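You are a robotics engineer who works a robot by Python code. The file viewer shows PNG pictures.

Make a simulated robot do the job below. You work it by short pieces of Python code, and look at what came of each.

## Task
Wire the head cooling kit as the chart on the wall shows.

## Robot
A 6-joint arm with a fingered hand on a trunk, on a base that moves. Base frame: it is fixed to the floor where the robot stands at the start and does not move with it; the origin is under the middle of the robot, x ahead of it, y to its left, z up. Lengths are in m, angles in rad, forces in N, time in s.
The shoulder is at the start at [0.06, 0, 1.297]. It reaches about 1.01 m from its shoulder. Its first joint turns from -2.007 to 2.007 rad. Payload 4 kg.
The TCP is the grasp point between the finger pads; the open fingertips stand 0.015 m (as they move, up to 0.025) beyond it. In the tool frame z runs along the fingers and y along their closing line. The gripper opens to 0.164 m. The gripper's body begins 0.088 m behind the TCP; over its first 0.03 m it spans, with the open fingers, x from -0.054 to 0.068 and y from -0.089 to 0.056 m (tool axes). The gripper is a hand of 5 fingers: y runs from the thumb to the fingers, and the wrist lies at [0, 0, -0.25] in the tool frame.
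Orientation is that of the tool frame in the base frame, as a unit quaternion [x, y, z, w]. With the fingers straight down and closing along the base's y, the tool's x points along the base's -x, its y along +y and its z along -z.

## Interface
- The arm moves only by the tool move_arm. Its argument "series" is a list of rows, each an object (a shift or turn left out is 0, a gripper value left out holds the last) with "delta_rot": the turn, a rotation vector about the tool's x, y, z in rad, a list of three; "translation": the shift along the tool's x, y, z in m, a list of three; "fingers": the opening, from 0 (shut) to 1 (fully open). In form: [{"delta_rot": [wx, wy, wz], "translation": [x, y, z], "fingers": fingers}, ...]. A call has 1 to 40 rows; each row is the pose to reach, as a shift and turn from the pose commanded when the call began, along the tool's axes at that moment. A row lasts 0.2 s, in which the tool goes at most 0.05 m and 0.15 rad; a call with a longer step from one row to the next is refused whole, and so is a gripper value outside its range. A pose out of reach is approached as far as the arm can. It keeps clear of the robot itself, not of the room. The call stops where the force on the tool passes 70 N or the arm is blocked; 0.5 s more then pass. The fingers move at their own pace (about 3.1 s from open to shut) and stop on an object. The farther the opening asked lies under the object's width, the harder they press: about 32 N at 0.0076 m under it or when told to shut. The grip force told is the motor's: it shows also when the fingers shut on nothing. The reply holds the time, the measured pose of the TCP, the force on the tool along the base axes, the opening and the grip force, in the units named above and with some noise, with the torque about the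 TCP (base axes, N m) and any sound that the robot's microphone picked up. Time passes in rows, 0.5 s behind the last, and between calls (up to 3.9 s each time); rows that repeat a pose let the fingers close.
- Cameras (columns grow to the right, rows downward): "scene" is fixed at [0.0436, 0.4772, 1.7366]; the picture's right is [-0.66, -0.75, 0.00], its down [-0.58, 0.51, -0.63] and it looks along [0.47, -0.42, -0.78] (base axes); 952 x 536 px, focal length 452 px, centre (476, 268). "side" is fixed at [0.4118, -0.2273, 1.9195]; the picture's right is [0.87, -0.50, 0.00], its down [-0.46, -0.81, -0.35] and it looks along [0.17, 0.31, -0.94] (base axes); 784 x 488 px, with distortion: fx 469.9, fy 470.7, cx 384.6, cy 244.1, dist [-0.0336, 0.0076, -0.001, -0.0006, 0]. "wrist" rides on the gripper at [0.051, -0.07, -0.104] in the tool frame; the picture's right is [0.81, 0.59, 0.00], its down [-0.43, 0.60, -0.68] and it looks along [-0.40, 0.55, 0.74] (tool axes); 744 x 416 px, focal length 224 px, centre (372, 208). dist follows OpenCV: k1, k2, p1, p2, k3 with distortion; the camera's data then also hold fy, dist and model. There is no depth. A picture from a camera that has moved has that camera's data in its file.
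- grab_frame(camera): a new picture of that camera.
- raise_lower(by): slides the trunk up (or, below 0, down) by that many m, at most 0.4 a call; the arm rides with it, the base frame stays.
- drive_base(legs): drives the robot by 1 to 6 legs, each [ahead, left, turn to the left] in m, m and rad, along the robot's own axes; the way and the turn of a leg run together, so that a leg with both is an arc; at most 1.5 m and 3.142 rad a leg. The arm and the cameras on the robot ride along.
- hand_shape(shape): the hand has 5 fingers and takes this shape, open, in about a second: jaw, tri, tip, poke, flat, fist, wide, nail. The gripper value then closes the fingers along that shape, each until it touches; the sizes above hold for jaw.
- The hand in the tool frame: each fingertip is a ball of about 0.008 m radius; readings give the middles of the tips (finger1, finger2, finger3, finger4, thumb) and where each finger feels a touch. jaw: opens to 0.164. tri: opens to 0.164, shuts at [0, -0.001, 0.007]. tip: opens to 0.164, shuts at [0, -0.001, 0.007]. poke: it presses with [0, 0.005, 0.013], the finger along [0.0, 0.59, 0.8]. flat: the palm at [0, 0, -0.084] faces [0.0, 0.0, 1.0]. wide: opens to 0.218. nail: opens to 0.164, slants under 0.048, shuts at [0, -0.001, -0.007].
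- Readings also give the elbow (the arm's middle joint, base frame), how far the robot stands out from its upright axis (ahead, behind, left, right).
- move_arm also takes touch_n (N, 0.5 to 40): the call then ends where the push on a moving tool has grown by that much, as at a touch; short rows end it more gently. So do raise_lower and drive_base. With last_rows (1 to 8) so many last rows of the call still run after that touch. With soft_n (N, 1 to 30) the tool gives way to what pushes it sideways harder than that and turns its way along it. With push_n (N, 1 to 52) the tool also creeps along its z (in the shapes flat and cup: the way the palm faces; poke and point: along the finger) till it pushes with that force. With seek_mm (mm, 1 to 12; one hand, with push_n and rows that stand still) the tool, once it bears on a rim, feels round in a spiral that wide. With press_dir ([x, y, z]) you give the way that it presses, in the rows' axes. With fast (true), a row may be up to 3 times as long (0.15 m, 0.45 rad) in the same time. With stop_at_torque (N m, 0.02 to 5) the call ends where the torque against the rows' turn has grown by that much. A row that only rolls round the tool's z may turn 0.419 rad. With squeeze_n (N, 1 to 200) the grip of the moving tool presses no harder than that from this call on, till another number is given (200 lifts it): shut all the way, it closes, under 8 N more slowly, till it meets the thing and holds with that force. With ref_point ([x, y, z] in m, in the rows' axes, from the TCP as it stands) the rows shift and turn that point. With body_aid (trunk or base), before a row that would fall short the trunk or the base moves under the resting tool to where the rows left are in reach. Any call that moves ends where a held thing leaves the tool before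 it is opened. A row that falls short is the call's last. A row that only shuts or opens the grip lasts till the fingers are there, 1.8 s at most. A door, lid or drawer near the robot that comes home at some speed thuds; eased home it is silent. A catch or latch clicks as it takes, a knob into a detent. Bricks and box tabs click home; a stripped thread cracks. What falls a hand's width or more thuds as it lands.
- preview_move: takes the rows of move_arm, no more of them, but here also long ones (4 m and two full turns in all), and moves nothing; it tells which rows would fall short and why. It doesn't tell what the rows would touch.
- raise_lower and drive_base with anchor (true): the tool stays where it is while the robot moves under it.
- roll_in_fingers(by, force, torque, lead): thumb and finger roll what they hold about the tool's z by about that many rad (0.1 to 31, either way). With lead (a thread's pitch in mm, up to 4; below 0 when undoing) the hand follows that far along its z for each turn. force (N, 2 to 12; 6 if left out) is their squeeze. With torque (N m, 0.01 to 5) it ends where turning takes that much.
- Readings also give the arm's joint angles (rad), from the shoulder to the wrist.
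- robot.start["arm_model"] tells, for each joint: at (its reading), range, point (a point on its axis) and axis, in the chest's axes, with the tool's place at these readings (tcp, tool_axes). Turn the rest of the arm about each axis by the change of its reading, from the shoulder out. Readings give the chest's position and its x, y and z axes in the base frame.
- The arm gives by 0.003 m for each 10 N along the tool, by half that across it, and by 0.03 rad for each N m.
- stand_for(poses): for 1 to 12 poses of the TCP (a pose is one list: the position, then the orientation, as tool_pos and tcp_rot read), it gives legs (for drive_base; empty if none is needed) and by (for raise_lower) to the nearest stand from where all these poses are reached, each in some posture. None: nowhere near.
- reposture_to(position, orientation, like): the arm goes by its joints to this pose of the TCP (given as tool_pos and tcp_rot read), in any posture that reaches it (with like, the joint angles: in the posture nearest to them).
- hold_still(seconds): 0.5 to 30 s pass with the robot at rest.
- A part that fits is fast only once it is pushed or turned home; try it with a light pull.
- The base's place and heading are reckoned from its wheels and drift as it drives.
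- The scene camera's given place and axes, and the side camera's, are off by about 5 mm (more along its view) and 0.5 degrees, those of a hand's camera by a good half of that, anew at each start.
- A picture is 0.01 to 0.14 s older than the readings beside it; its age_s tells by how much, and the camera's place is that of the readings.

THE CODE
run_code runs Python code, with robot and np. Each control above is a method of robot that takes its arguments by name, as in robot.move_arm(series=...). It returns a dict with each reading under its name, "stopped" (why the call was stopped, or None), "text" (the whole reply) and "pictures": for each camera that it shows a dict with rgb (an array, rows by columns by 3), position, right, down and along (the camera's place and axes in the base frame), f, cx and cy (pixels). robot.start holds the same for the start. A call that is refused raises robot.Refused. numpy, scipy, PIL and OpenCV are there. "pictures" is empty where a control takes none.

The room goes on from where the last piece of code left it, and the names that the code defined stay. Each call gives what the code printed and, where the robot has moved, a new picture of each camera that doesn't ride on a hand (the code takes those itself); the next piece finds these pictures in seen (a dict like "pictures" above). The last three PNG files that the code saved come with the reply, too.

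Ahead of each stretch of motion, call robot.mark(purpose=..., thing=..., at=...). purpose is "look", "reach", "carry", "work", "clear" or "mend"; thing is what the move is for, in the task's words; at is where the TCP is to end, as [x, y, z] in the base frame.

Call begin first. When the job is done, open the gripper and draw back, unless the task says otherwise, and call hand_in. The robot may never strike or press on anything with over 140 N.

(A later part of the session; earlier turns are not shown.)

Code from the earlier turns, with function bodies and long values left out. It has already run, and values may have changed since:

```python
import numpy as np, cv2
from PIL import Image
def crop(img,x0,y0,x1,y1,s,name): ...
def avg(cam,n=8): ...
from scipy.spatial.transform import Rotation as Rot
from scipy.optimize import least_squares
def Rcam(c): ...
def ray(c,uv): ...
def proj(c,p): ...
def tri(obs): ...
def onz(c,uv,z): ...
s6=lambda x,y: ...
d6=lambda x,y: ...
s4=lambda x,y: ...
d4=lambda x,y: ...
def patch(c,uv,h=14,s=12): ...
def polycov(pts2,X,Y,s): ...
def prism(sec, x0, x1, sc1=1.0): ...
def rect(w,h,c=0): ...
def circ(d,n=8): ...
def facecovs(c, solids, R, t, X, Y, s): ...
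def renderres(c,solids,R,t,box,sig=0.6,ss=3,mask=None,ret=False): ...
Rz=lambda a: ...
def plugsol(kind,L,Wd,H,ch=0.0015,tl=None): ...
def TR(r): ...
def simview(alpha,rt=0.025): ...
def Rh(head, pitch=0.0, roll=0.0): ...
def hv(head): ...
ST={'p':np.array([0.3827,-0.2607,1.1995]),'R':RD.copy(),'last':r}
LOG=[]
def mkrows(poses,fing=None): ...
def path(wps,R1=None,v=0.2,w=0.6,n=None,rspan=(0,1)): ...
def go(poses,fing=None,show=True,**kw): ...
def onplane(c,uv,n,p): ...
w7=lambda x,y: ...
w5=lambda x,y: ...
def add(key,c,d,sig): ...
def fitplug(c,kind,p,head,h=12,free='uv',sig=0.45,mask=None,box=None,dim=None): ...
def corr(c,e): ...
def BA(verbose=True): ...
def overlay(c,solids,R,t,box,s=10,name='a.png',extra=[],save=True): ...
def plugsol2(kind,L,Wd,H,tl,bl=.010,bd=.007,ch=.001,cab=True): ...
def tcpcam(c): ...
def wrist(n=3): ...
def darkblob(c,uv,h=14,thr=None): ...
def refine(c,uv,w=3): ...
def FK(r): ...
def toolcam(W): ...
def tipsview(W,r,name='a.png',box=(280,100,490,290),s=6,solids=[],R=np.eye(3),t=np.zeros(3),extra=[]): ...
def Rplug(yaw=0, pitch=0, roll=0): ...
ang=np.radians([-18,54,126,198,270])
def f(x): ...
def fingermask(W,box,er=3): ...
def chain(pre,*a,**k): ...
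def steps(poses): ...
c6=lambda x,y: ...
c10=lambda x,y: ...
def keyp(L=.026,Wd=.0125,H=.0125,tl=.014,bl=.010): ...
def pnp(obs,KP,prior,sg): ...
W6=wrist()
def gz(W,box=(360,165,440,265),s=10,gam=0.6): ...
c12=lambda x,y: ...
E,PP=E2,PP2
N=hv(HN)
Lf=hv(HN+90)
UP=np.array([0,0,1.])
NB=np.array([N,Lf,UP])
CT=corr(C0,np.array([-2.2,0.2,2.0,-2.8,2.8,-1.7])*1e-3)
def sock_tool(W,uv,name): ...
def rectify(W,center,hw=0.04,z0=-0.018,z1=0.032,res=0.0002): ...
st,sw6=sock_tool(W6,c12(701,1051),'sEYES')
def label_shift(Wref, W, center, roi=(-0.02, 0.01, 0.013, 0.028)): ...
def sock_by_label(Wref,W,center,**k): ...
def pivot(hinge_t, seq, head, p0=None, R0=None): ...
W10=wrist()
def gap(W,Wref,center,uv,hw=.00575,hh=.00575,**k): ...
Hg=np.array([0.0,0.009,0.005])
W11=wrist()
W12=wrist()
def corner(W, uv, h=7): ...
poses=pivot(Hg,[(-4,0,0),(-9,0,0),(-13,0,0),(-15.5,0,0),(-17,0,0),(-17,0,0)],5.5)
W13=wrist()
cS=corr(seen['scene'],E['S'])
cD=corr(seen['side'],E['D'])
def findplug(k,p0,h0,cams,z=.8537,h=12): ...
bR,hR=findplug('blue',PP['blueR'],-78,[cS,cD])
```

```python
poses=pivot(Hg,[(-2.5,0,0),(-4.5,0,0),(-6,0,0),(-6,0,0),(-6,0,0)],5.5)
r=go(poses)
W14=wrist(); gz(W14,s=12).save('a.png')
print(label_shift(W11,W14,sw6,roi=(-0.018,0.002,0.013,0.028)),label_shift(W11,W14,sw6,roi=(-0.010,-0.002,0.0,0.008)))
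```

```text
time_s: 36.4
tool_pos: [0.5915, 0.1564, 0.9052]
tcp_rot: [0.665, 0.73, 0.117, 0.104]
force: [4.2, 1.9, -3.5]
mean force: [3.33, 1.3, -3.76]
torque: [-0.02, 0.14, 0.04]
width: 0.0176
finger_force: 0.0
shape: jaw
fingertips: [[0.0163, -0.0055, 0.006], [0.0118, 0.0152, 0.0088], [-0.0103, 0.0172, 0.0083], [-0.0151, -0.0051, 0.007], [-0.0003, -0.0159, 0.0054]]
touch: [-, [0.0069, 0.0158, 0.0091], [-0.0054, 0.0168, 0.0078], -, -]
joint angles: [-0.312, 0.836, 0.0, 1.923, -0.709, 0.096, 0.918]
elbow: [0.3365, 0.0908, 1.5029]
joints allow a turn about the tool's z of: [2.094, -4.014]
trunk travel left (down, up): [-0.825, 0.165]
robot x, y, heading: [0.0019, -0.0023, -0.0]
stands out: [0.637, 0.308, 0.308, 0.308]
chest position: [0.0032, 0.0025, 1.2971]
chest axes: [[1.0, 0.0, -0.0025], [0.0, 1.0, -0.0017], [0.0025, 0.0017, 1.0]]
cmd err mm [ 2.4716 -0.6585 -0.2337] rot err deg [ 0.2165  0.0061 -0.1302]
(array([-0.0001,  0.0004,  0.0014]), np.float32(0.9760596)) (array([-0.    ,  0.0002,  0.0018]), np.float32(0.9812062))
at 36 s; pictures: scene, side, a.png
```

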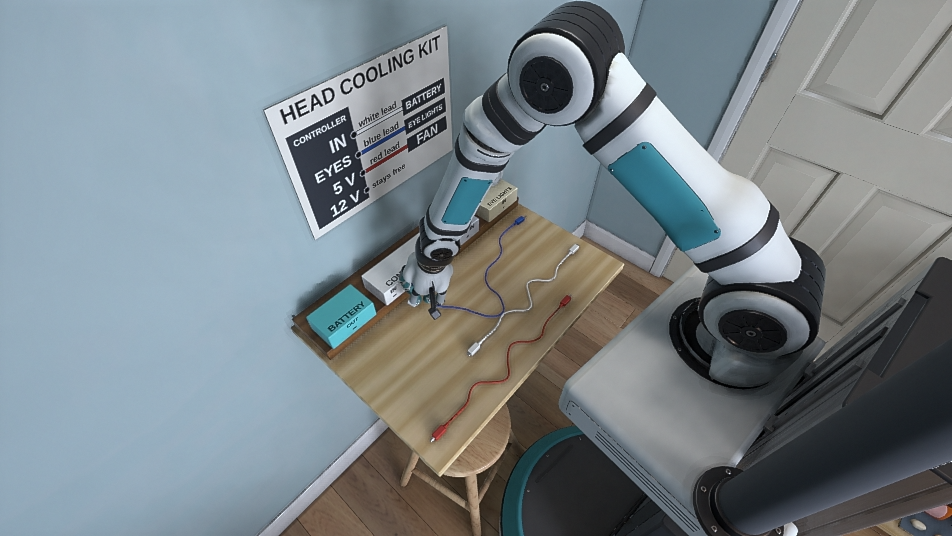

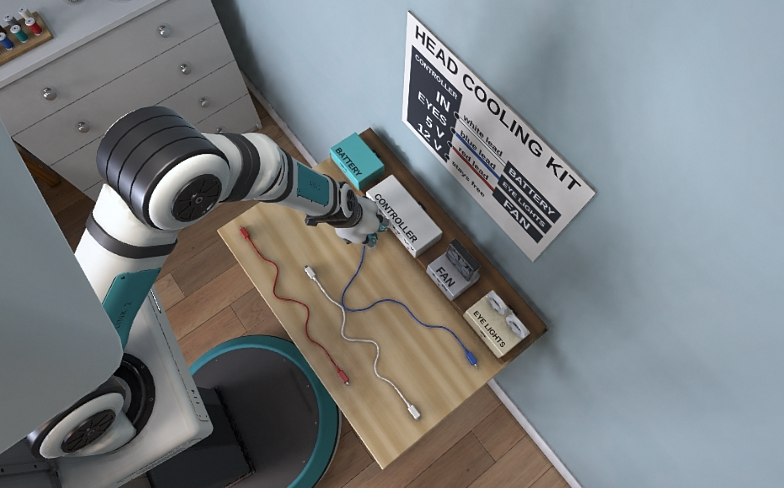

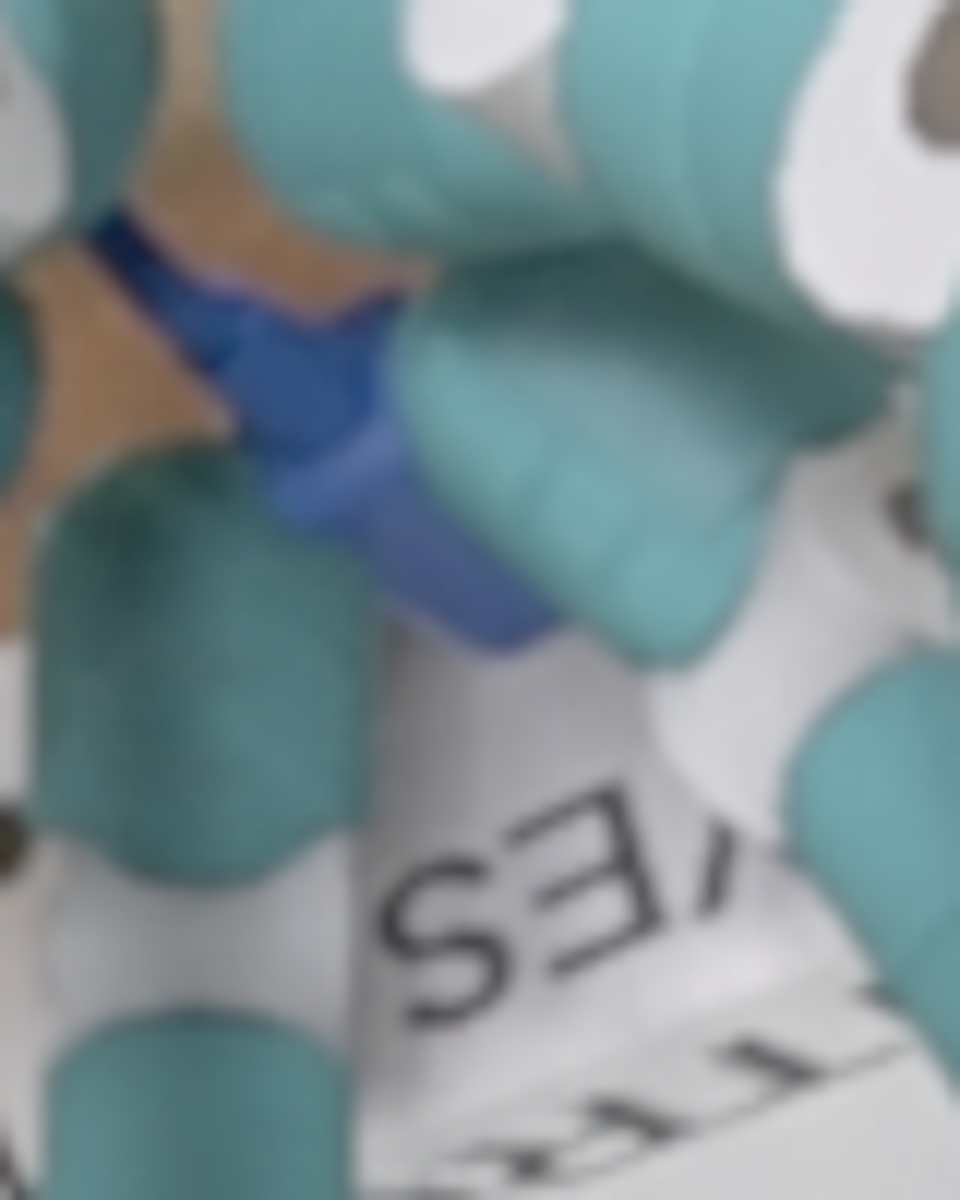

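```python
FR=np.array([0.0003,0.0014,0.002])   # tool reading minus camera frame
ZT=0.8503
Rdrag=Rot.from_rotvec(np.radians(10)*Lf).as_matrix()@Rh(-80)
f1=np.array([0.0855,-0.028,0.007])
cpt=bR-0.008*hv(hR); ft=cpt+(0.6496-0.0195-cpt@N)*N+FR; ft[2]=ZT+0.008
Tdrag=ft-Rdrag@f1; print(ft,Tdrag,0.6496-Tdrag@N)
for a_ in ang: print(Tdrag+Rdrag@np.array([.09*np.cos(a_),.09*np.sin(a_),.007]))
p=ST['p'].copy(); R=ST['R']
up1=p-0.012*N+0.028*UP
robot.mark(purpose='clear',thing='blue plug in EYES',at=up1.tolist())
r=go([(p,R),(p-0.001*N+0.004*UP,R),(p-0.005*N+0.014*UP,R),(up1,R)],0.28,show=False)
hover=Tdrag+0.028*UP
robot.mark(purpose='reach',thing='blue lead, right plug',at=hover.tolist())
poses=path([up1-0.04*N-0.05*Lf+0.035*UP,Tdrag-0.02*N+0.10*Lf+0.085*UP,hover],Rdrag,n=19,rspan=(0,0.9)); print(steps(poses))
print(robot.preview_move(series=mkrows(poses))['text'])
r=go(poses,1.0)
W15=wrist(); crop(W15['rgb'],0,0,744,416,2,'c.png')
crop(avg('scene',3)['rgb'],370,150,600,330,6,'a.png')
```

```text
[ 0.6618 -0.2008  0.8583] [ 0.5849 -0.2429  0.8798] 0.1006544366020663
[ 0.6619 -0.201   0.8583]
[ 0.6476 -0.3057  0.8632]
[ 0.545  -0.3239  0.8815]
[ 0.4959 -0.2304  0.888 ]
[ 0.5682 -0.1545  0.8736]
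(np.float64(0.032675927375508076), np.float64(0.12121470005899469))
every row is in reach
fingertips at the last pose, as now bent (base frame): [[0.61, -0.229, 0.896], [0.601, -0.269, 0.898], [0.576, -0.272, 0.904], [0.553, -0.24, 0.906], [0.578, -0.214, 0.901]]
time_s: 43.5
tool_pos: [0.5843, -0.244, 0.9065]
tcp_rot: [0.993, 0.084, -0.087, 0.0]
force: [-0.2, 0.9, -0.7]
torque: [0.02, -0.04, -0.02]
width: 0.1638
finger_force: 0.0
shape: jaw
fingertips: [[0.0858, -0.0278, 0.0077], [0.0531, 0.0735, 0.007], [-0.0531, 0.0729, 0.0071], [-0.0862, -0.0282, 0.0074], [0.0002, -0.0897, 0.0073]]
joint angles: [0.401, 1.047, 0.0, 1.4, -0.108, 0.85, 1.077]
elbow: [0.3597, -0.125, 1.4407]
joints allow a turn about the tool's z of: [1.92, -4.014]
trunk travel left (down, up): [-0.825, 0.165]
robot x, y, heading: [0.0018, -0.0023, -0.0]
stands out: [0.685, 0.308, 0.308, 0.337]
chest position: [0.0029, -0.0001, 1.2971]
chest axes: [[1.0, 0.0, -0.002], [0.0, 1.0, 0.0001], [0.002, -0.0001, 1.0]]
cmd err mm [-0.6411 -1.0634 -1.3018] rot err deg [ 0.3826  0.0195 -0.3629]
at 44 s; pictures: scene, side, c.png, a.png
```

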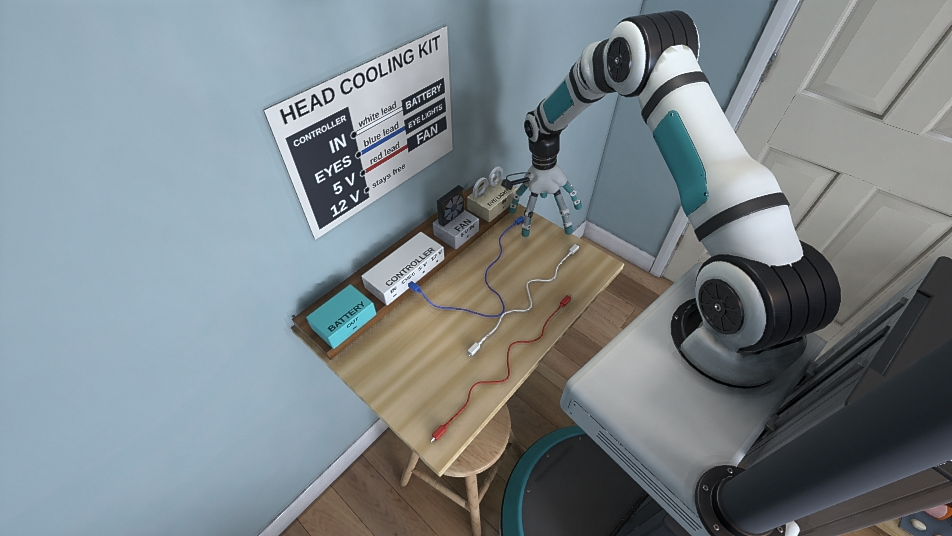

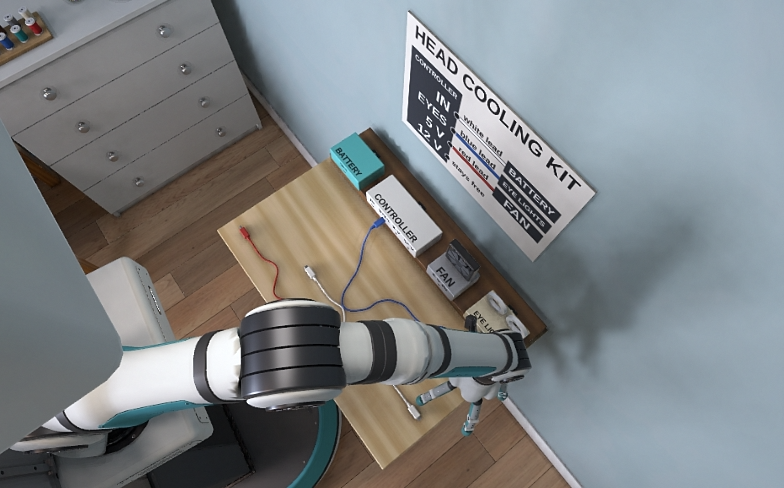

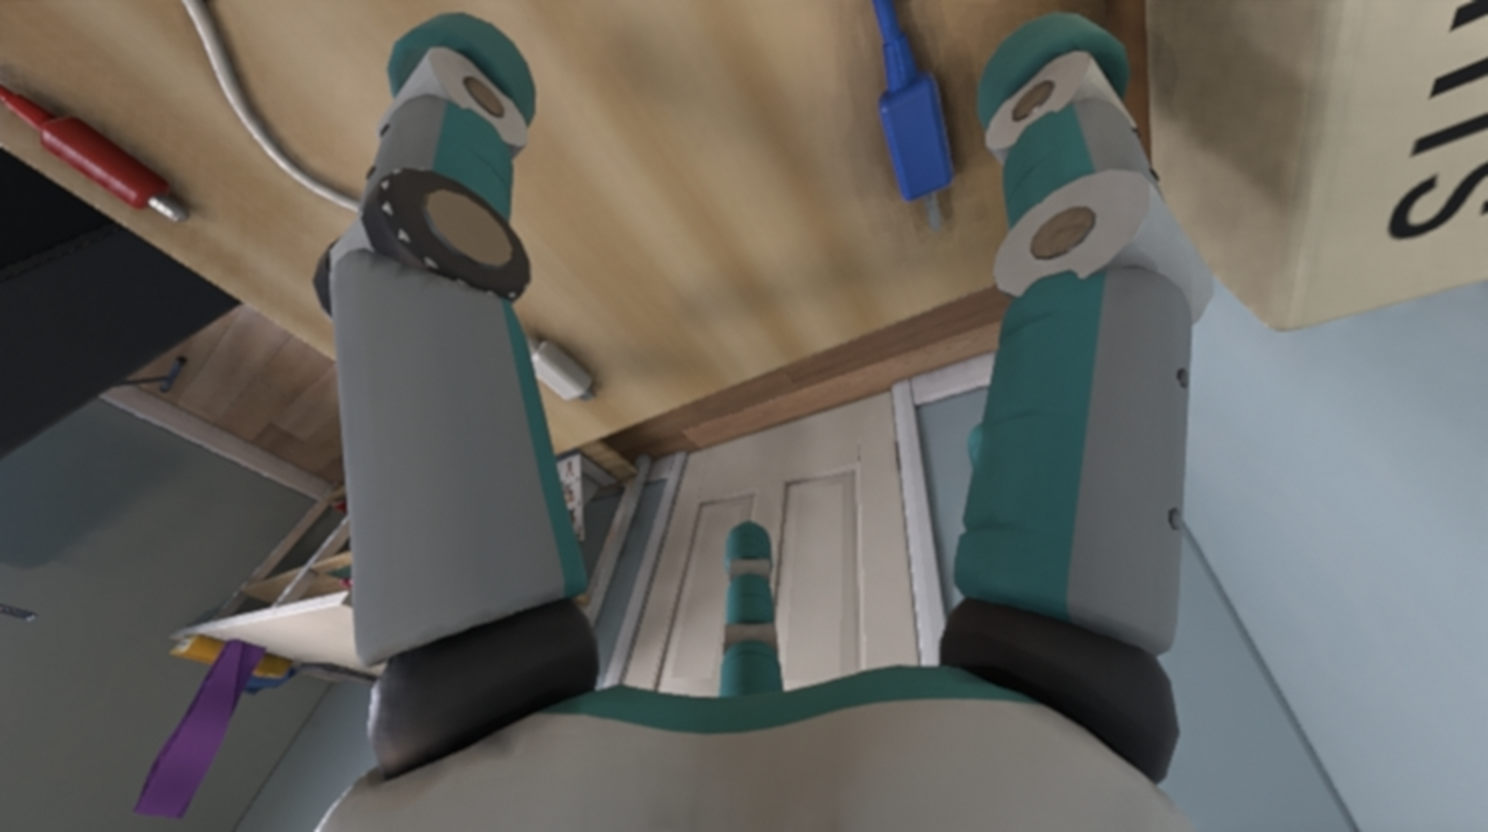

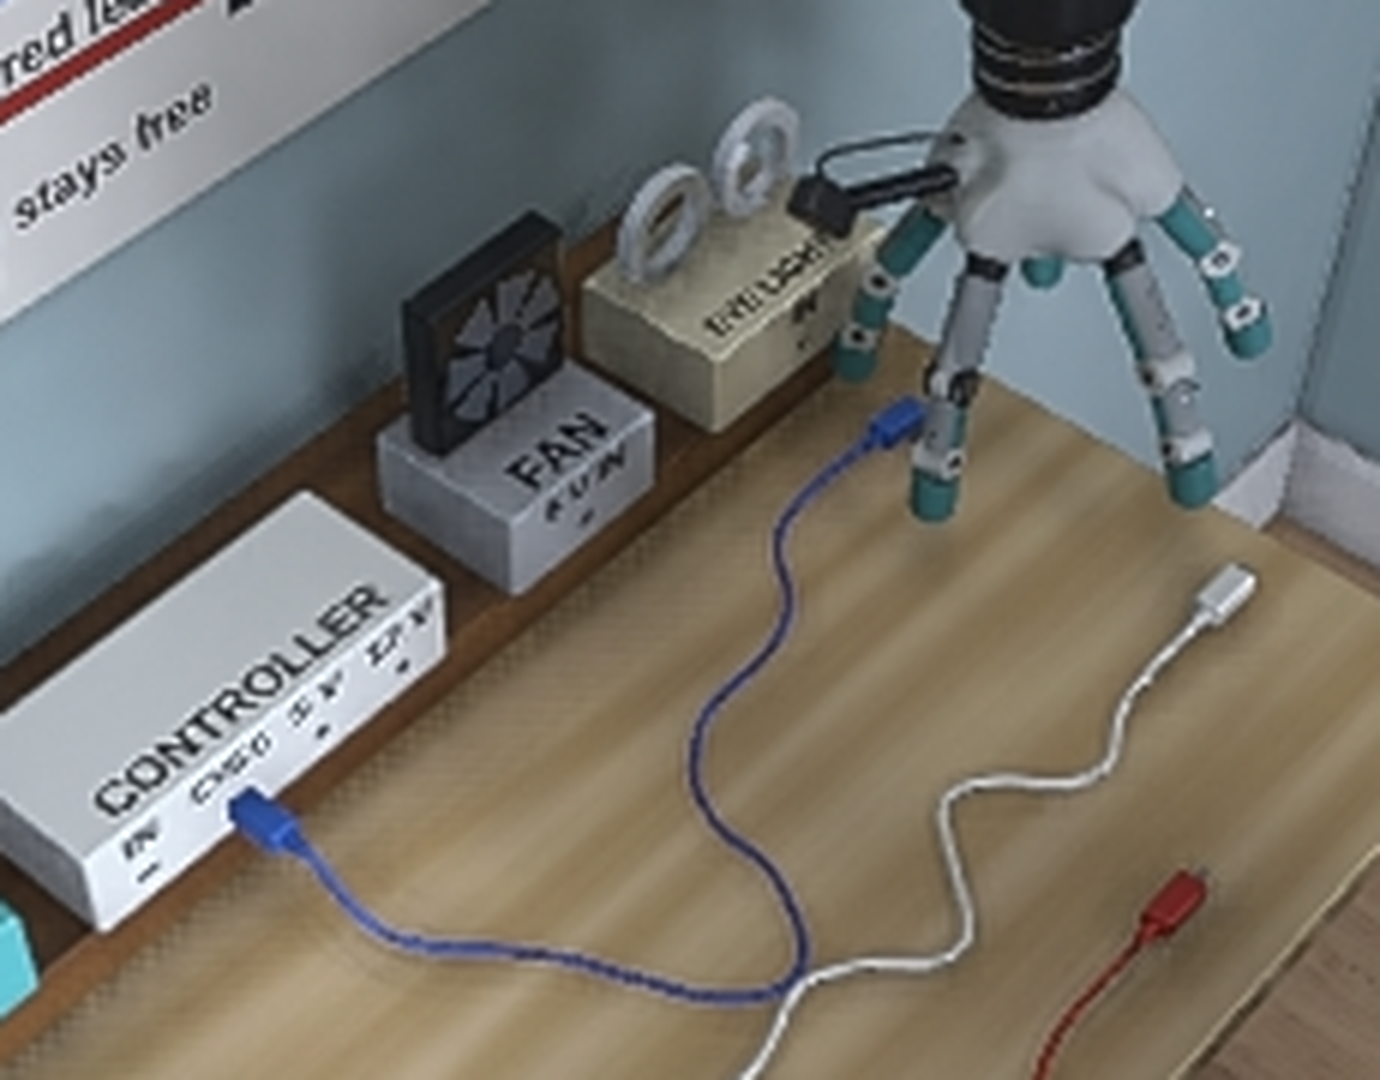

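```python
def worldcam(W):
    # hand camera in the world, and the tool pose that goes with the fingers
    cc=corr(W,E['W']); R=Rcam(cc)@Rcam(CT).T; return cc,cc['position']-R@CT['position'],R
cc,pw,Rw=worldcam(W15)
print(onz(cc,(458,70),.8537+.004),bR)
t,h=findplug('blue',bR,hR,[cc],h=38)
fw=pw+Rw@f1; print('tip',fw,'from face',.6496-fw@N,'rel plug: along',(fw-t)@hv(h),'left',(fw-t)@hv(h+90), 'tool-cam',TR(r)[0]-pw)
print('box bottom edge',onz(cc,(574,30),.881)@N)
```

```text
[ 0.6444 -0.2113  0.8577] [ 0.6417 -0.2128  0.8537]
blue [ 0.6444 -0.2124  0.8537] head -88.58470862389179 from face 0.037763715352079896
tip [ 0.6632 -0.2011  0.8836] from face 0.0176354819452077 rel plug: along -0.010832496240240045 left 0.01910754583043201 tool-cam [-0.0019 -0.0011  0.0017]
box bottom edge 0.6527767077022695
at 44 s; pictures: b.png
```

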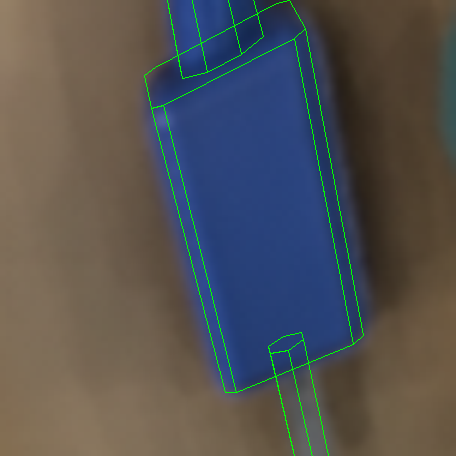

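```python
a=ST['p']+0.002*hv(h)+0.0005*N-0.0225*UP
robot.mark(purpose='reach',thing='blue lead, right plug',at=(a-0.005*UP).tolist())
poses=path([a],n=5)+[(a-0.001*i*UP,Rdrag) for i in range(1,11)]
r=go(poses,touch_n=2.0)
dz=LOG[-2]['tool_pos'][2]-r['tool_pos'][2]; print('went down',dz)
if dz>0.0235:
    b_=ST['p']+0.0007*UP
    end=b_-0.052*N+0.004*Lf
    robot.mark(purpose='work',thing='draw the blue plug clear of the eye lights box',at=end.tolist())
    r=go(path([b_-0.003*N,end],n=7))
W16=wrist(); crop(W16['rgb'],0,0,744,416,2,'c.png')
crop(avg('scene',3)['rgb'],450,160,600,280,8,'a.png')
```

```text
time_s: 46.8
tool_pos: [0.5848, -0.2462, 0.8779]
tcp_rot: [0.993, 0.085, -0.086, 0.0]
force: [-0.5, 0.4, 0.1]
torque: [-0.01, -0.06, 0.01]
width: 0.1638
finger_force: 0.0
shape: jaw
fingertips: [[0.0858, -0.0278, 0.0077], [0.0531, 0.0735, 0.007], [-0.0531, 0.0729, 0.0071], [-0.0862, -0.0282, 0.0074], [0.0002, -0.0897, 0.0073]]
touch: [[0.0883, -0.0267, 0.0138], -, -, -, -]
joint angles: [0.405, 1.112, 0.0, 1.358, -0.108, 0.826, 1.075]
elbow: [0.3674, -0.1293, 1.4177]
joints allow a turn about the tool's z of: [1.92, -4.014]
trunk travel left (down, up): [-0.825, 0.165]
robot x, y, heading: [0.0018, -0.0023, -0.0]
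stands out: [0.686, 0.308, 0.308, 0.339]
chest position: [0.0028, -0.0001, 1.2971]
chest axes: [[1.0, 0.0, -0.002], [0.0, 1.0, 0.0002], [0.002, -0.0002, 1.0]]
stopped in row 13: the force on the tool changed by as much as was asked; the commanded pose now lies on the row's line, as far along as the tool got
cmd err mm [-0.6864 -1.3281  2.5982] rot err deg [ 0.4025 -0.0938 -0.2488]
went down 0.02859999999999996
time_s: 48.5
tool_pos: [0.5336, -0.2471, 0.88]
tcp_rot: [0.993, 0.085, -0.086, 0.001]
force: [0.7, -0.3, -0.2]
torque: [-0.03, -0.02, 0.02]
width: 0.1638
finger_force: 0.2
shape: jaw
fingertips: [[0.0858, -0.0278, 0.0077], [0.0531, 0.0735, 0.007], [-0.0531, 0.0729, 0.0071], [-0.0862, -0.0282, 0.0074], [0.0002, -0.0897, 0.0073]]
joint angles: [0.443, 1.019, 0.0, 1.559, -0.133, 0.716, 1.065]
elbow: [0.3474, -0.1366, 1.4508]
joints allow a turn about the tool's z of: [1.92, -4.014]
trunk travel left (down, up): [-0.825, 0.165]
robot x, y, heading: [0.0018, -0.0023, -0.0]
stands out: [0.635, 0.308, 0.308, 0.341]
chest position: [0.0027, -0.0001, 1.2971]
chest axes: [[1.0, 0.0, -0.0018], [0.0, 1.0, 0.0002], [0.0018, -0.0002, 1.0]]
cmd err mm [0.8835 1.8034 1.4   ] rot err deg [ 0.2888 -0.1037 -0.2388]
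at 49 s; pictures: scene, side, c.png, a.png
```

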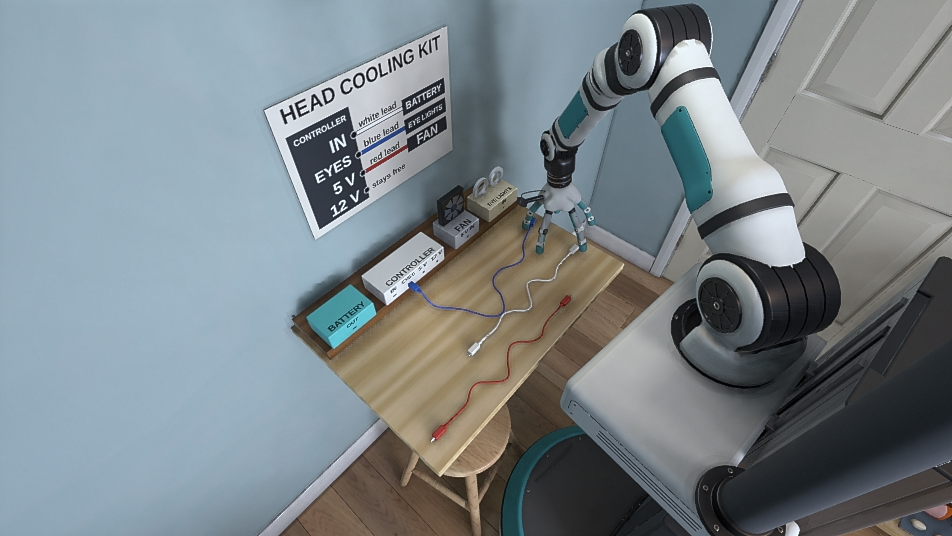

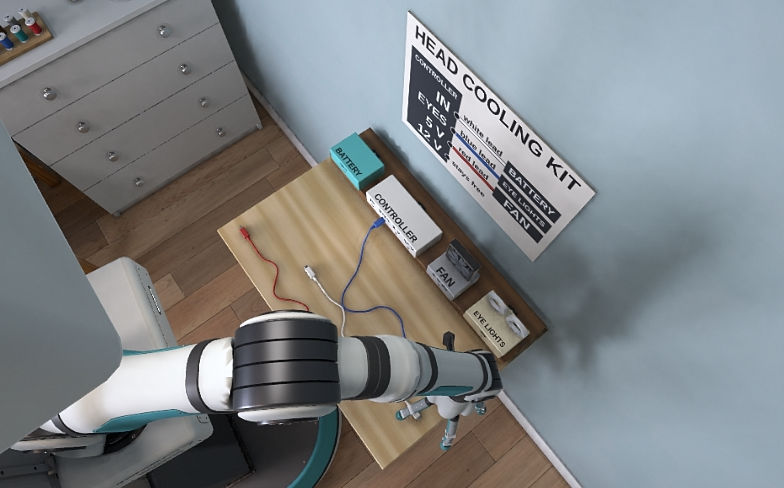

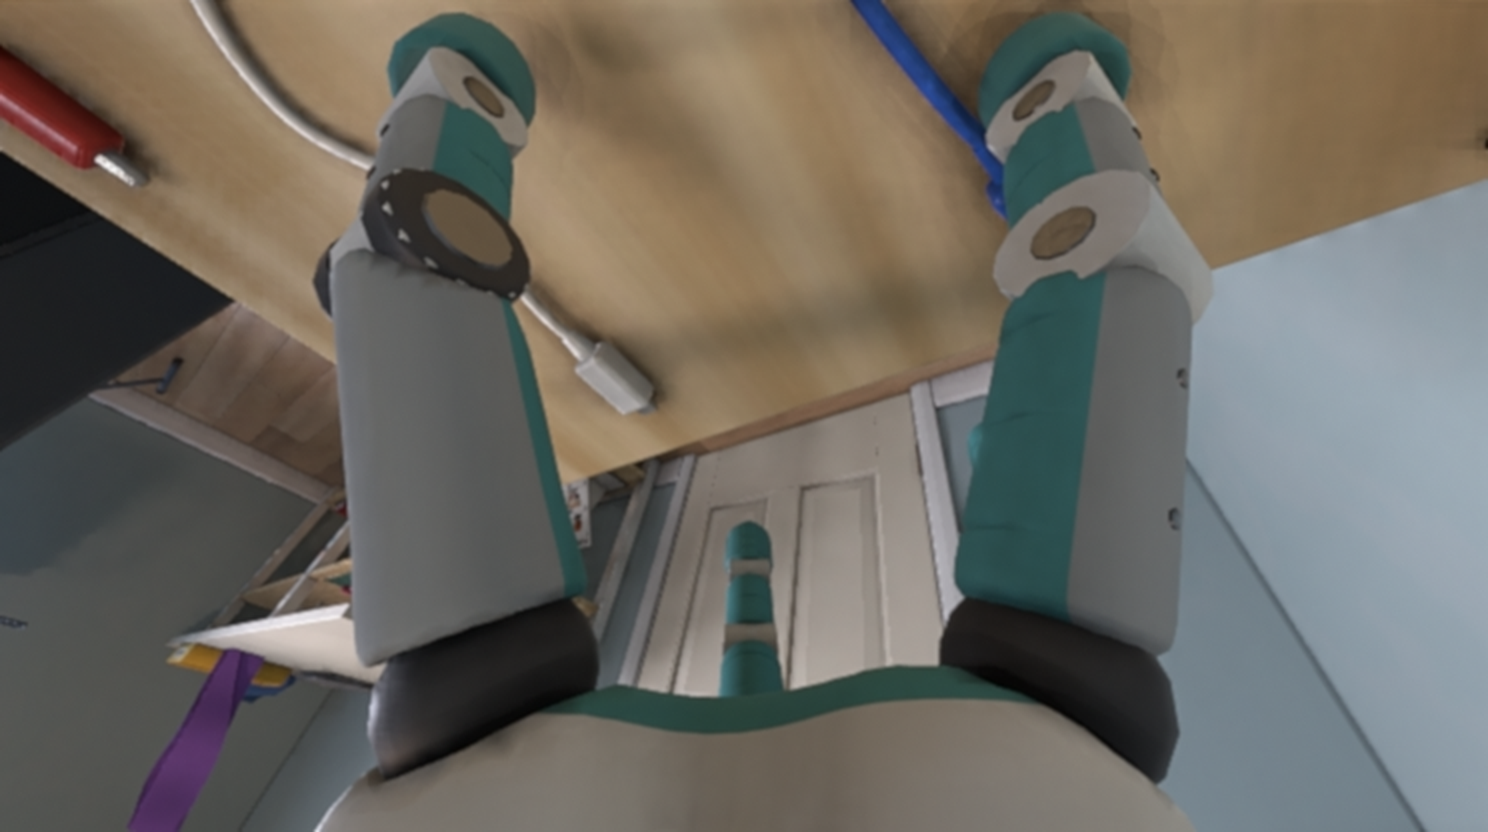

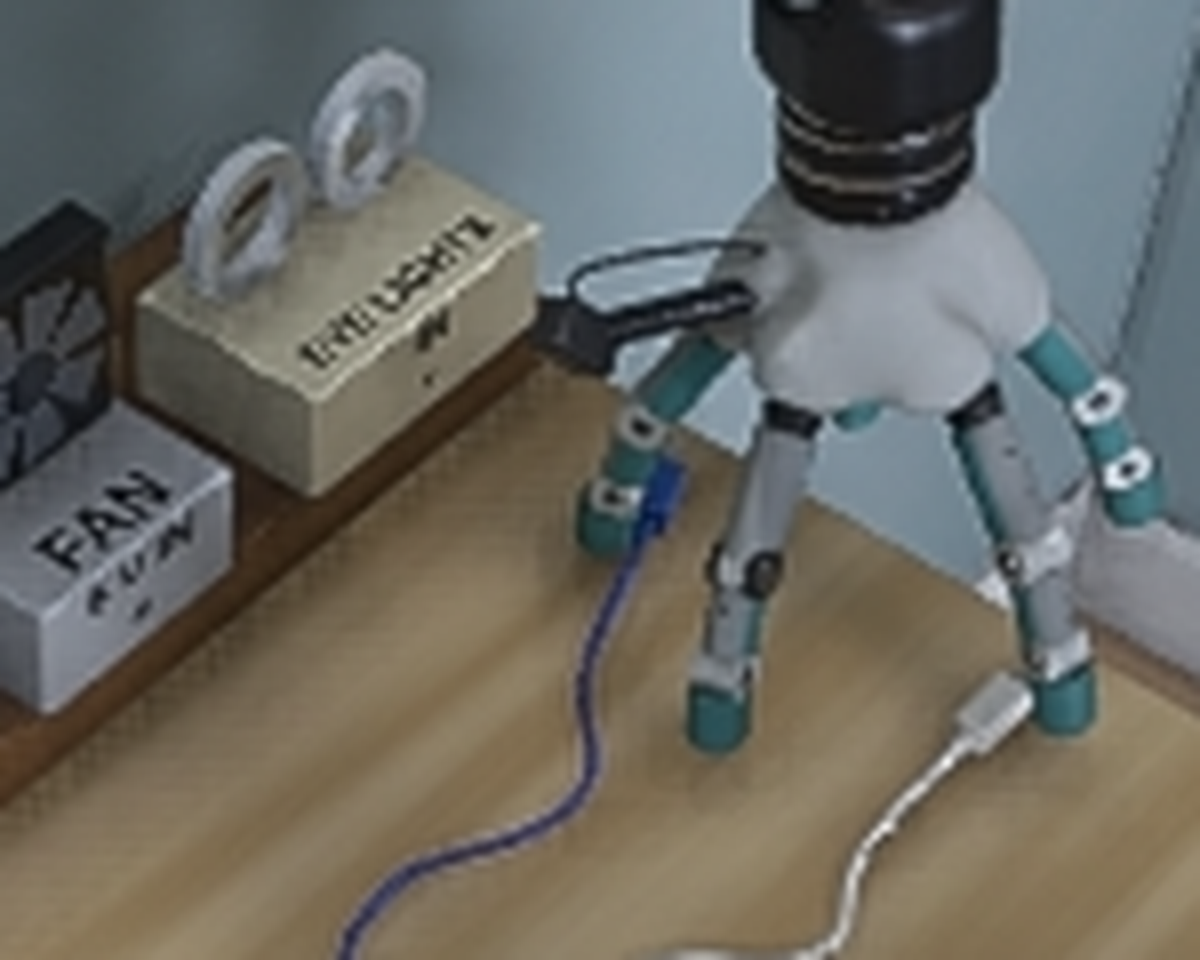

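```python
cS=corr(seen['scene'],E['S']); cc,pw,Rw=worldcam(W16)
s8=lambda x,y:np.array([450+x/8,160+y/8])
for uv in [(652,522),(672,470),(636,560),(600,630),(585,690),(592,760)]:
    q=onz(cS,s8(*uv),.8537 if uv[1]<600 else .850); print(uv,q,.6496-q@N)
for uv,z in [((865,0),.851),((930,85),.852),((975,135),.8537),((995,170),.8537),((990,188),.8537)]:
    q=onz(cc,np.array(uv)/2,z); print(uv,q,.6496-q@N)
print('tip',pw+Rw@f1)
```

```text
(652, 522) [ 0.6078 -0.2248  0.8537] 0.07562690465597088
(672, 470) [ 0.6211 -0.2484  0.8537] 0.06546576537553339
(636, 560) [ 0.5986 -0.2076  0.8537] 0.0825349325614716
(600, 630) [ 0.5859 -0.1779  0.85  ] 0.09139852557683958
(585, 690) [ 0.5699 -0.1548  0.85  ] 0.10429871680160396
(592, 760) [ 0.5465 -0.1346  0.85  ] 0.12485820058465258
(865, 0) [ 0.5876 -0.1813  0.851 ] 0.09007821415187145
(930, 85) [ 0.5963 -0.2002  0.852 ] 0.08388486072808876
(975, 135) [ 0.6033 -0.2132  0.8537] 0.07858686806705861
(995, 170) [ 0.6065 -0.2224  0.8537] 0.07660523572468392
(990, 188) [ 0.6052 -0.2262  0.8537] 0.07845790998445112
tip [ 0.6112 -0.2059  0.8584]
at 49 s; pictures: none, as the robot has not moved
```

```python
cen=np.array([0.6146,-0.2375,0.8537]); h0=-62
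hover=cen-0.0275*hv(h0); hover[2]=0.865+0.022
p=ST['p'].copy()
robot.mark(purpose='reach',thing='blue lead, right plug',at=hover.tolist())
poses=chain([(p+0.005*UP+0.001*N,Rdrag),(p+0.014*UP+0.002*N,Rdrag)],[p+0.022*UP+0.025*N+0.01*Lf,hover],Rh(-59),n=12)
print(steps(poses))
r=go(poses,[1,1]+[0.34]*12)
W17=wrist(); cc,pw,Rw=worldcam(W17); tipsview(W17,r)
t,h=findplug('blue',cen,h0,[cc],h=24)
print('in tool',Rw.T@(t-pw),'tool-cam',TR(r)[0]-pw)
```

```text
(np.float64(0.009055385138137423), np.float64(0.04505909374459046))
time_s: 51.6
tool_pos: [0.6025, -0.2125, 0.8866]
tcp_rot: [0.964, 0.266, 0.001, -0.001]
force: [-0.3, 0.8, 0.1]
torque: [0.0, -0.02, 0.01]
width: 0.0536
finger_force: 0.1
shape: jaw
fingertips: [[0.0318, -0.0103, 0.0067], [0.0192, 0.027, 0.0063], [-0.0198, 0.0273, 0.006], [-0.0313, -0.0097, 0.0066], [-0.0003, -0.0348, 0.0056]]
joint angles: [0.375, 1.016, 0.0, 1.525, 0.005, 0.597, 0.651]
elbow: [0.3587, -0.1155, 1.4487]
joints allow a turn about the tool's z of: [2.269, -3.665]
trunk travel left (down, up): [-0.825, 0.165]
robot x, y, heading: [0.0018, -0.0023, -0.0]
stands out: [0.675, 0.308, 0.308, 0.308]
chest position: [0.0029, -0.0, 1.2971]
chest axes: [[1.0, 0.0, -0.002], [0.0, 1.0, 0.0001], [0.002, -0.0001, 1.0]]
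cmd err mm [ 0.8105  0.7189 -0.4   ] rot err deg [ 0.141  -0.0798 -0.1481]
blue [ 0.6191 -0.2416  0.8537] head -61.92462114272757 from face 0.06661312494893235
in tool [-0.0007  0.0346  0.0318] tool-cam [ 0.0006 -0.0009  0.001 ]
at 52 s; pictures: scene, side, a.png, b.png
```

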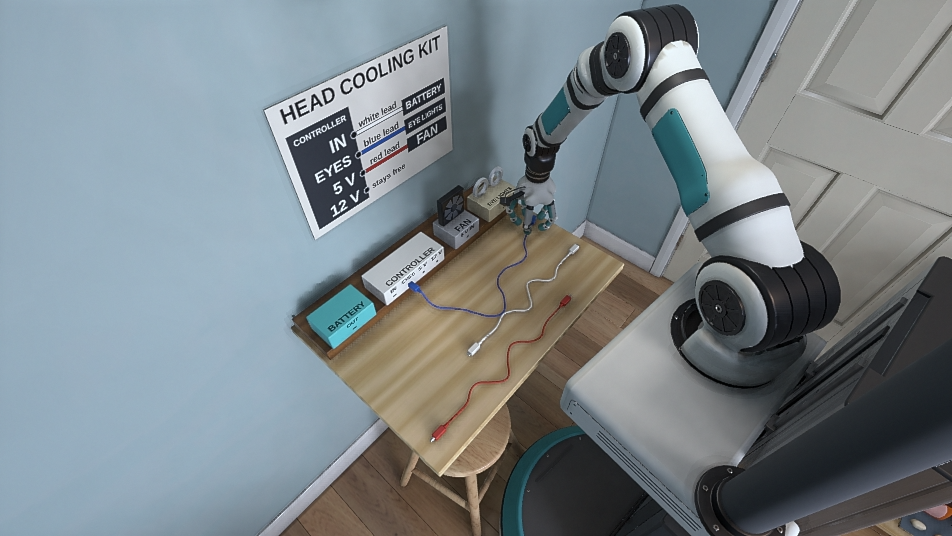

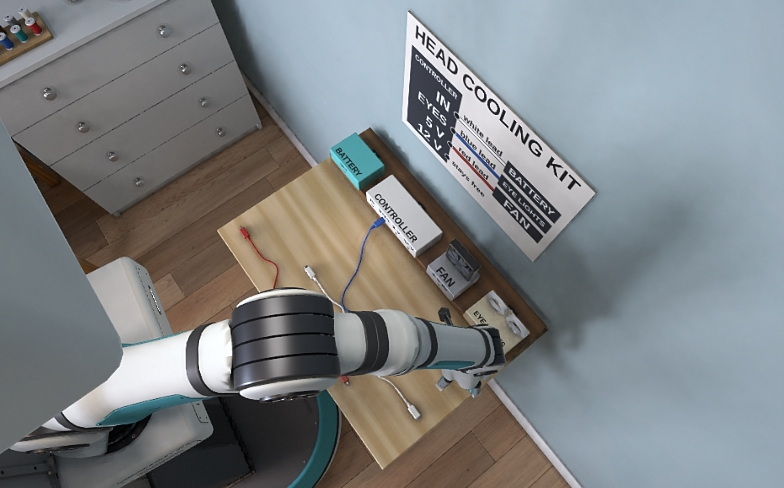

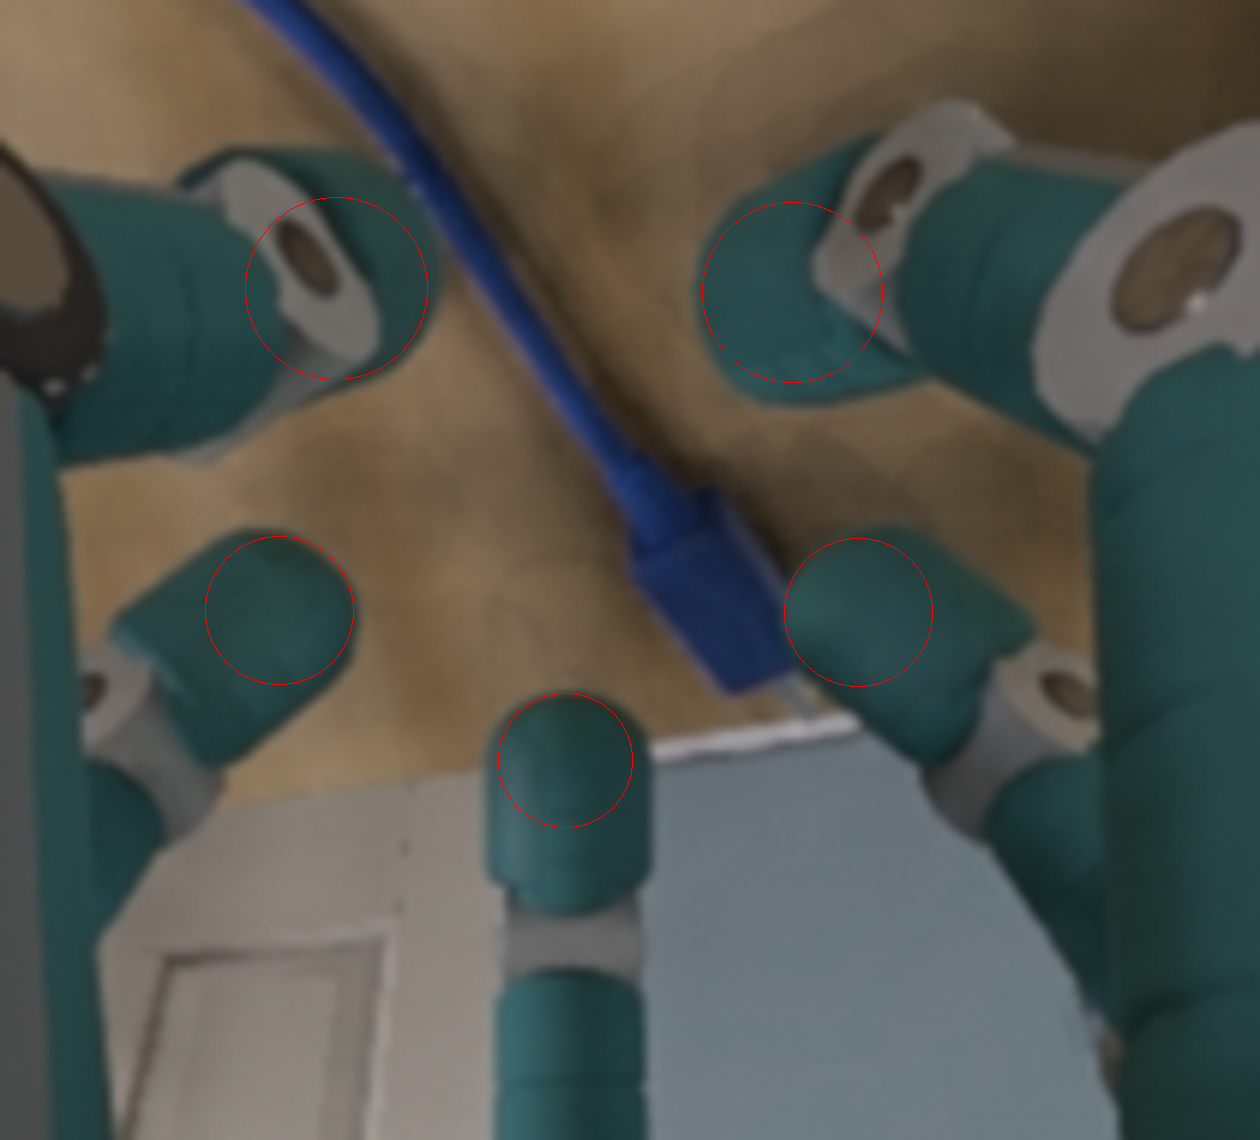

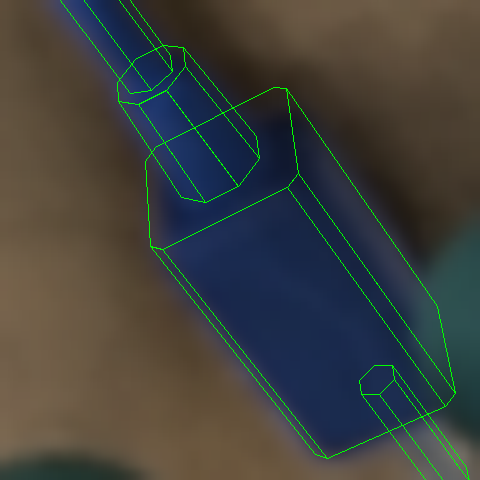

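```python
def cable_rel(cc,uvs,t,h,z=.8505):
    out=[]
    for uv in uvs:
        q=onz(cc,uv,z)-t; out.append((round(q@hv(h)*1e3),round(q@hv(h+90)*1e3,1)))
    print(out)
cable_rel(cc,[c6(*k) for k in [(560,385),(500,290),(440,200),(390,120),(330,55)]],t,h)
def descend(t,h,dh,side,pw,Rw,yc=0.027,fing=None):
    # t,h: plug centre and heading; dh: hand heading offset; side: shift of the hand to the left
    hh=h+dh; pinch=t-(yc-0.0195)*hv(h)+side*hv(h+90); T=pinch-0.0195*hv(hh); T[2]=t[2]-0.006+0.0147
    Rc=Rh(hh)@Rw.T@ST['R']; Rc=Rh(np.degrees(np.arctan2(Rc[1,1],Rc[0,1])))
    a=ST['p']+(T-pw)+0.004*UP
    poses=path([a+0.007*UP,a],Rc,n=5,rspan=(0,.7))+[(a-0.001*i*UP,Rc) for i in range(1,10)]
    return poses,T
poses,T=descend(t,h,4,-0.0015,pw,Rw,yc=0.028)
robot.mark(purpose='reach',thing='blue lead, right plug',at=T.tolist())
r=go(poses,touch_n=2.0)
def plug_in_tool(W,kind,q0,yaw0,z=0.0085,dims=(.0255,.012,.012)):
    c=toolcam(W); x0,y0=np.round(proj(c,q0)).astype(int); box=(x0-26,y0-26,x0+26,y0+24)
    sol=plugsol2(kind,*dims,{'blue':.014,'white':.0065,'red':.0095}[kind],.010,.007,cab=False); m=fingermask(W,box)
    un=lambda x:(c,sol,Rplug(yaw0+2*x[2]),np.r_[q0[:2]+x[:2]*1e-3,z],box)
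    rr=least_squares(lambda x:renderres(*un(x),sig=0.6,mask=m),np.zeros(3),loss='soft_l1',f_scale=8,max_nfev=25)
    print('plug in tool',un(rr.x)[3],'yaw',yaw0+2*rr.x[2]); return un(rr.x)
W18=wrist(); u=plug_in_tool(W18,'blue',np.array([0.001,.027,.0085]),-4); tipsview(W18,r,solids=u[1],R=u[2],t=u[3])
```

```text
[(-35, np.float64(-1.6)), (-49, np.float64(-0.6)), (-61, np.float64(0.0)), (-71, np.float64(0.8)), (-79, np.float64(-0.3))]
time_s: 54.1
tool_pos: [0.6041, -0.2197, 0.8663]
tcp_rot: [0.961, 0.276, 0.0, -0.001]
force: [-0.4, 0.0, 0.5]
torque: [-0.02, -0.02, 0.01]
width: 0.0548
finger_force: 0.1
shape: jaw
fingertips: [[0.0339, -0.0104, 0.0075], [0.0209, 0.0285, 0.0071], [-0.0208, 0.0297, 0.007], [-0.0335, -0.011, 0.0069], [0.0, -0.0363, 0.0074]]
touch: [-, -, [-0.0192, 0.0302, 0.0166], -, -]
joint angles: [0.386, 1.07, 0.0, 1.482, 0.003, 0.59, 0.623]
elbow: [0.3633, -0.1213, 1.4304]
joints allow a turn about the tool's z of: [2.269, -3.491]
trunk travel left (down, up): [-0.825, 0.165]
robot x, y, heading: [0.0018, -0.0023, -0.0]
stands out: [0.678, 0.308, 0.308, 0.308]
chest position: [0.0028, -0.0001, 1.297]
chest axes: [[1.0, 0.0, -0.0019], [0.0, 1.0, 0.0001], [0.0019, -0.0001, 1.0]]
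stopped in row 10: the force on the tool changed by as much as was asked; the commanded pose now lies on the row's line, as far along as the tool got
cmd err mm [0.9149 0.1729 7.4628] rot err deg [ 0.1101  0.0317 -0.0962]
plug in tool [0.0031 0.0262 0.0085] yaw -3.7585096565294167
at 54 s; pictures: scene, side, a.png
```

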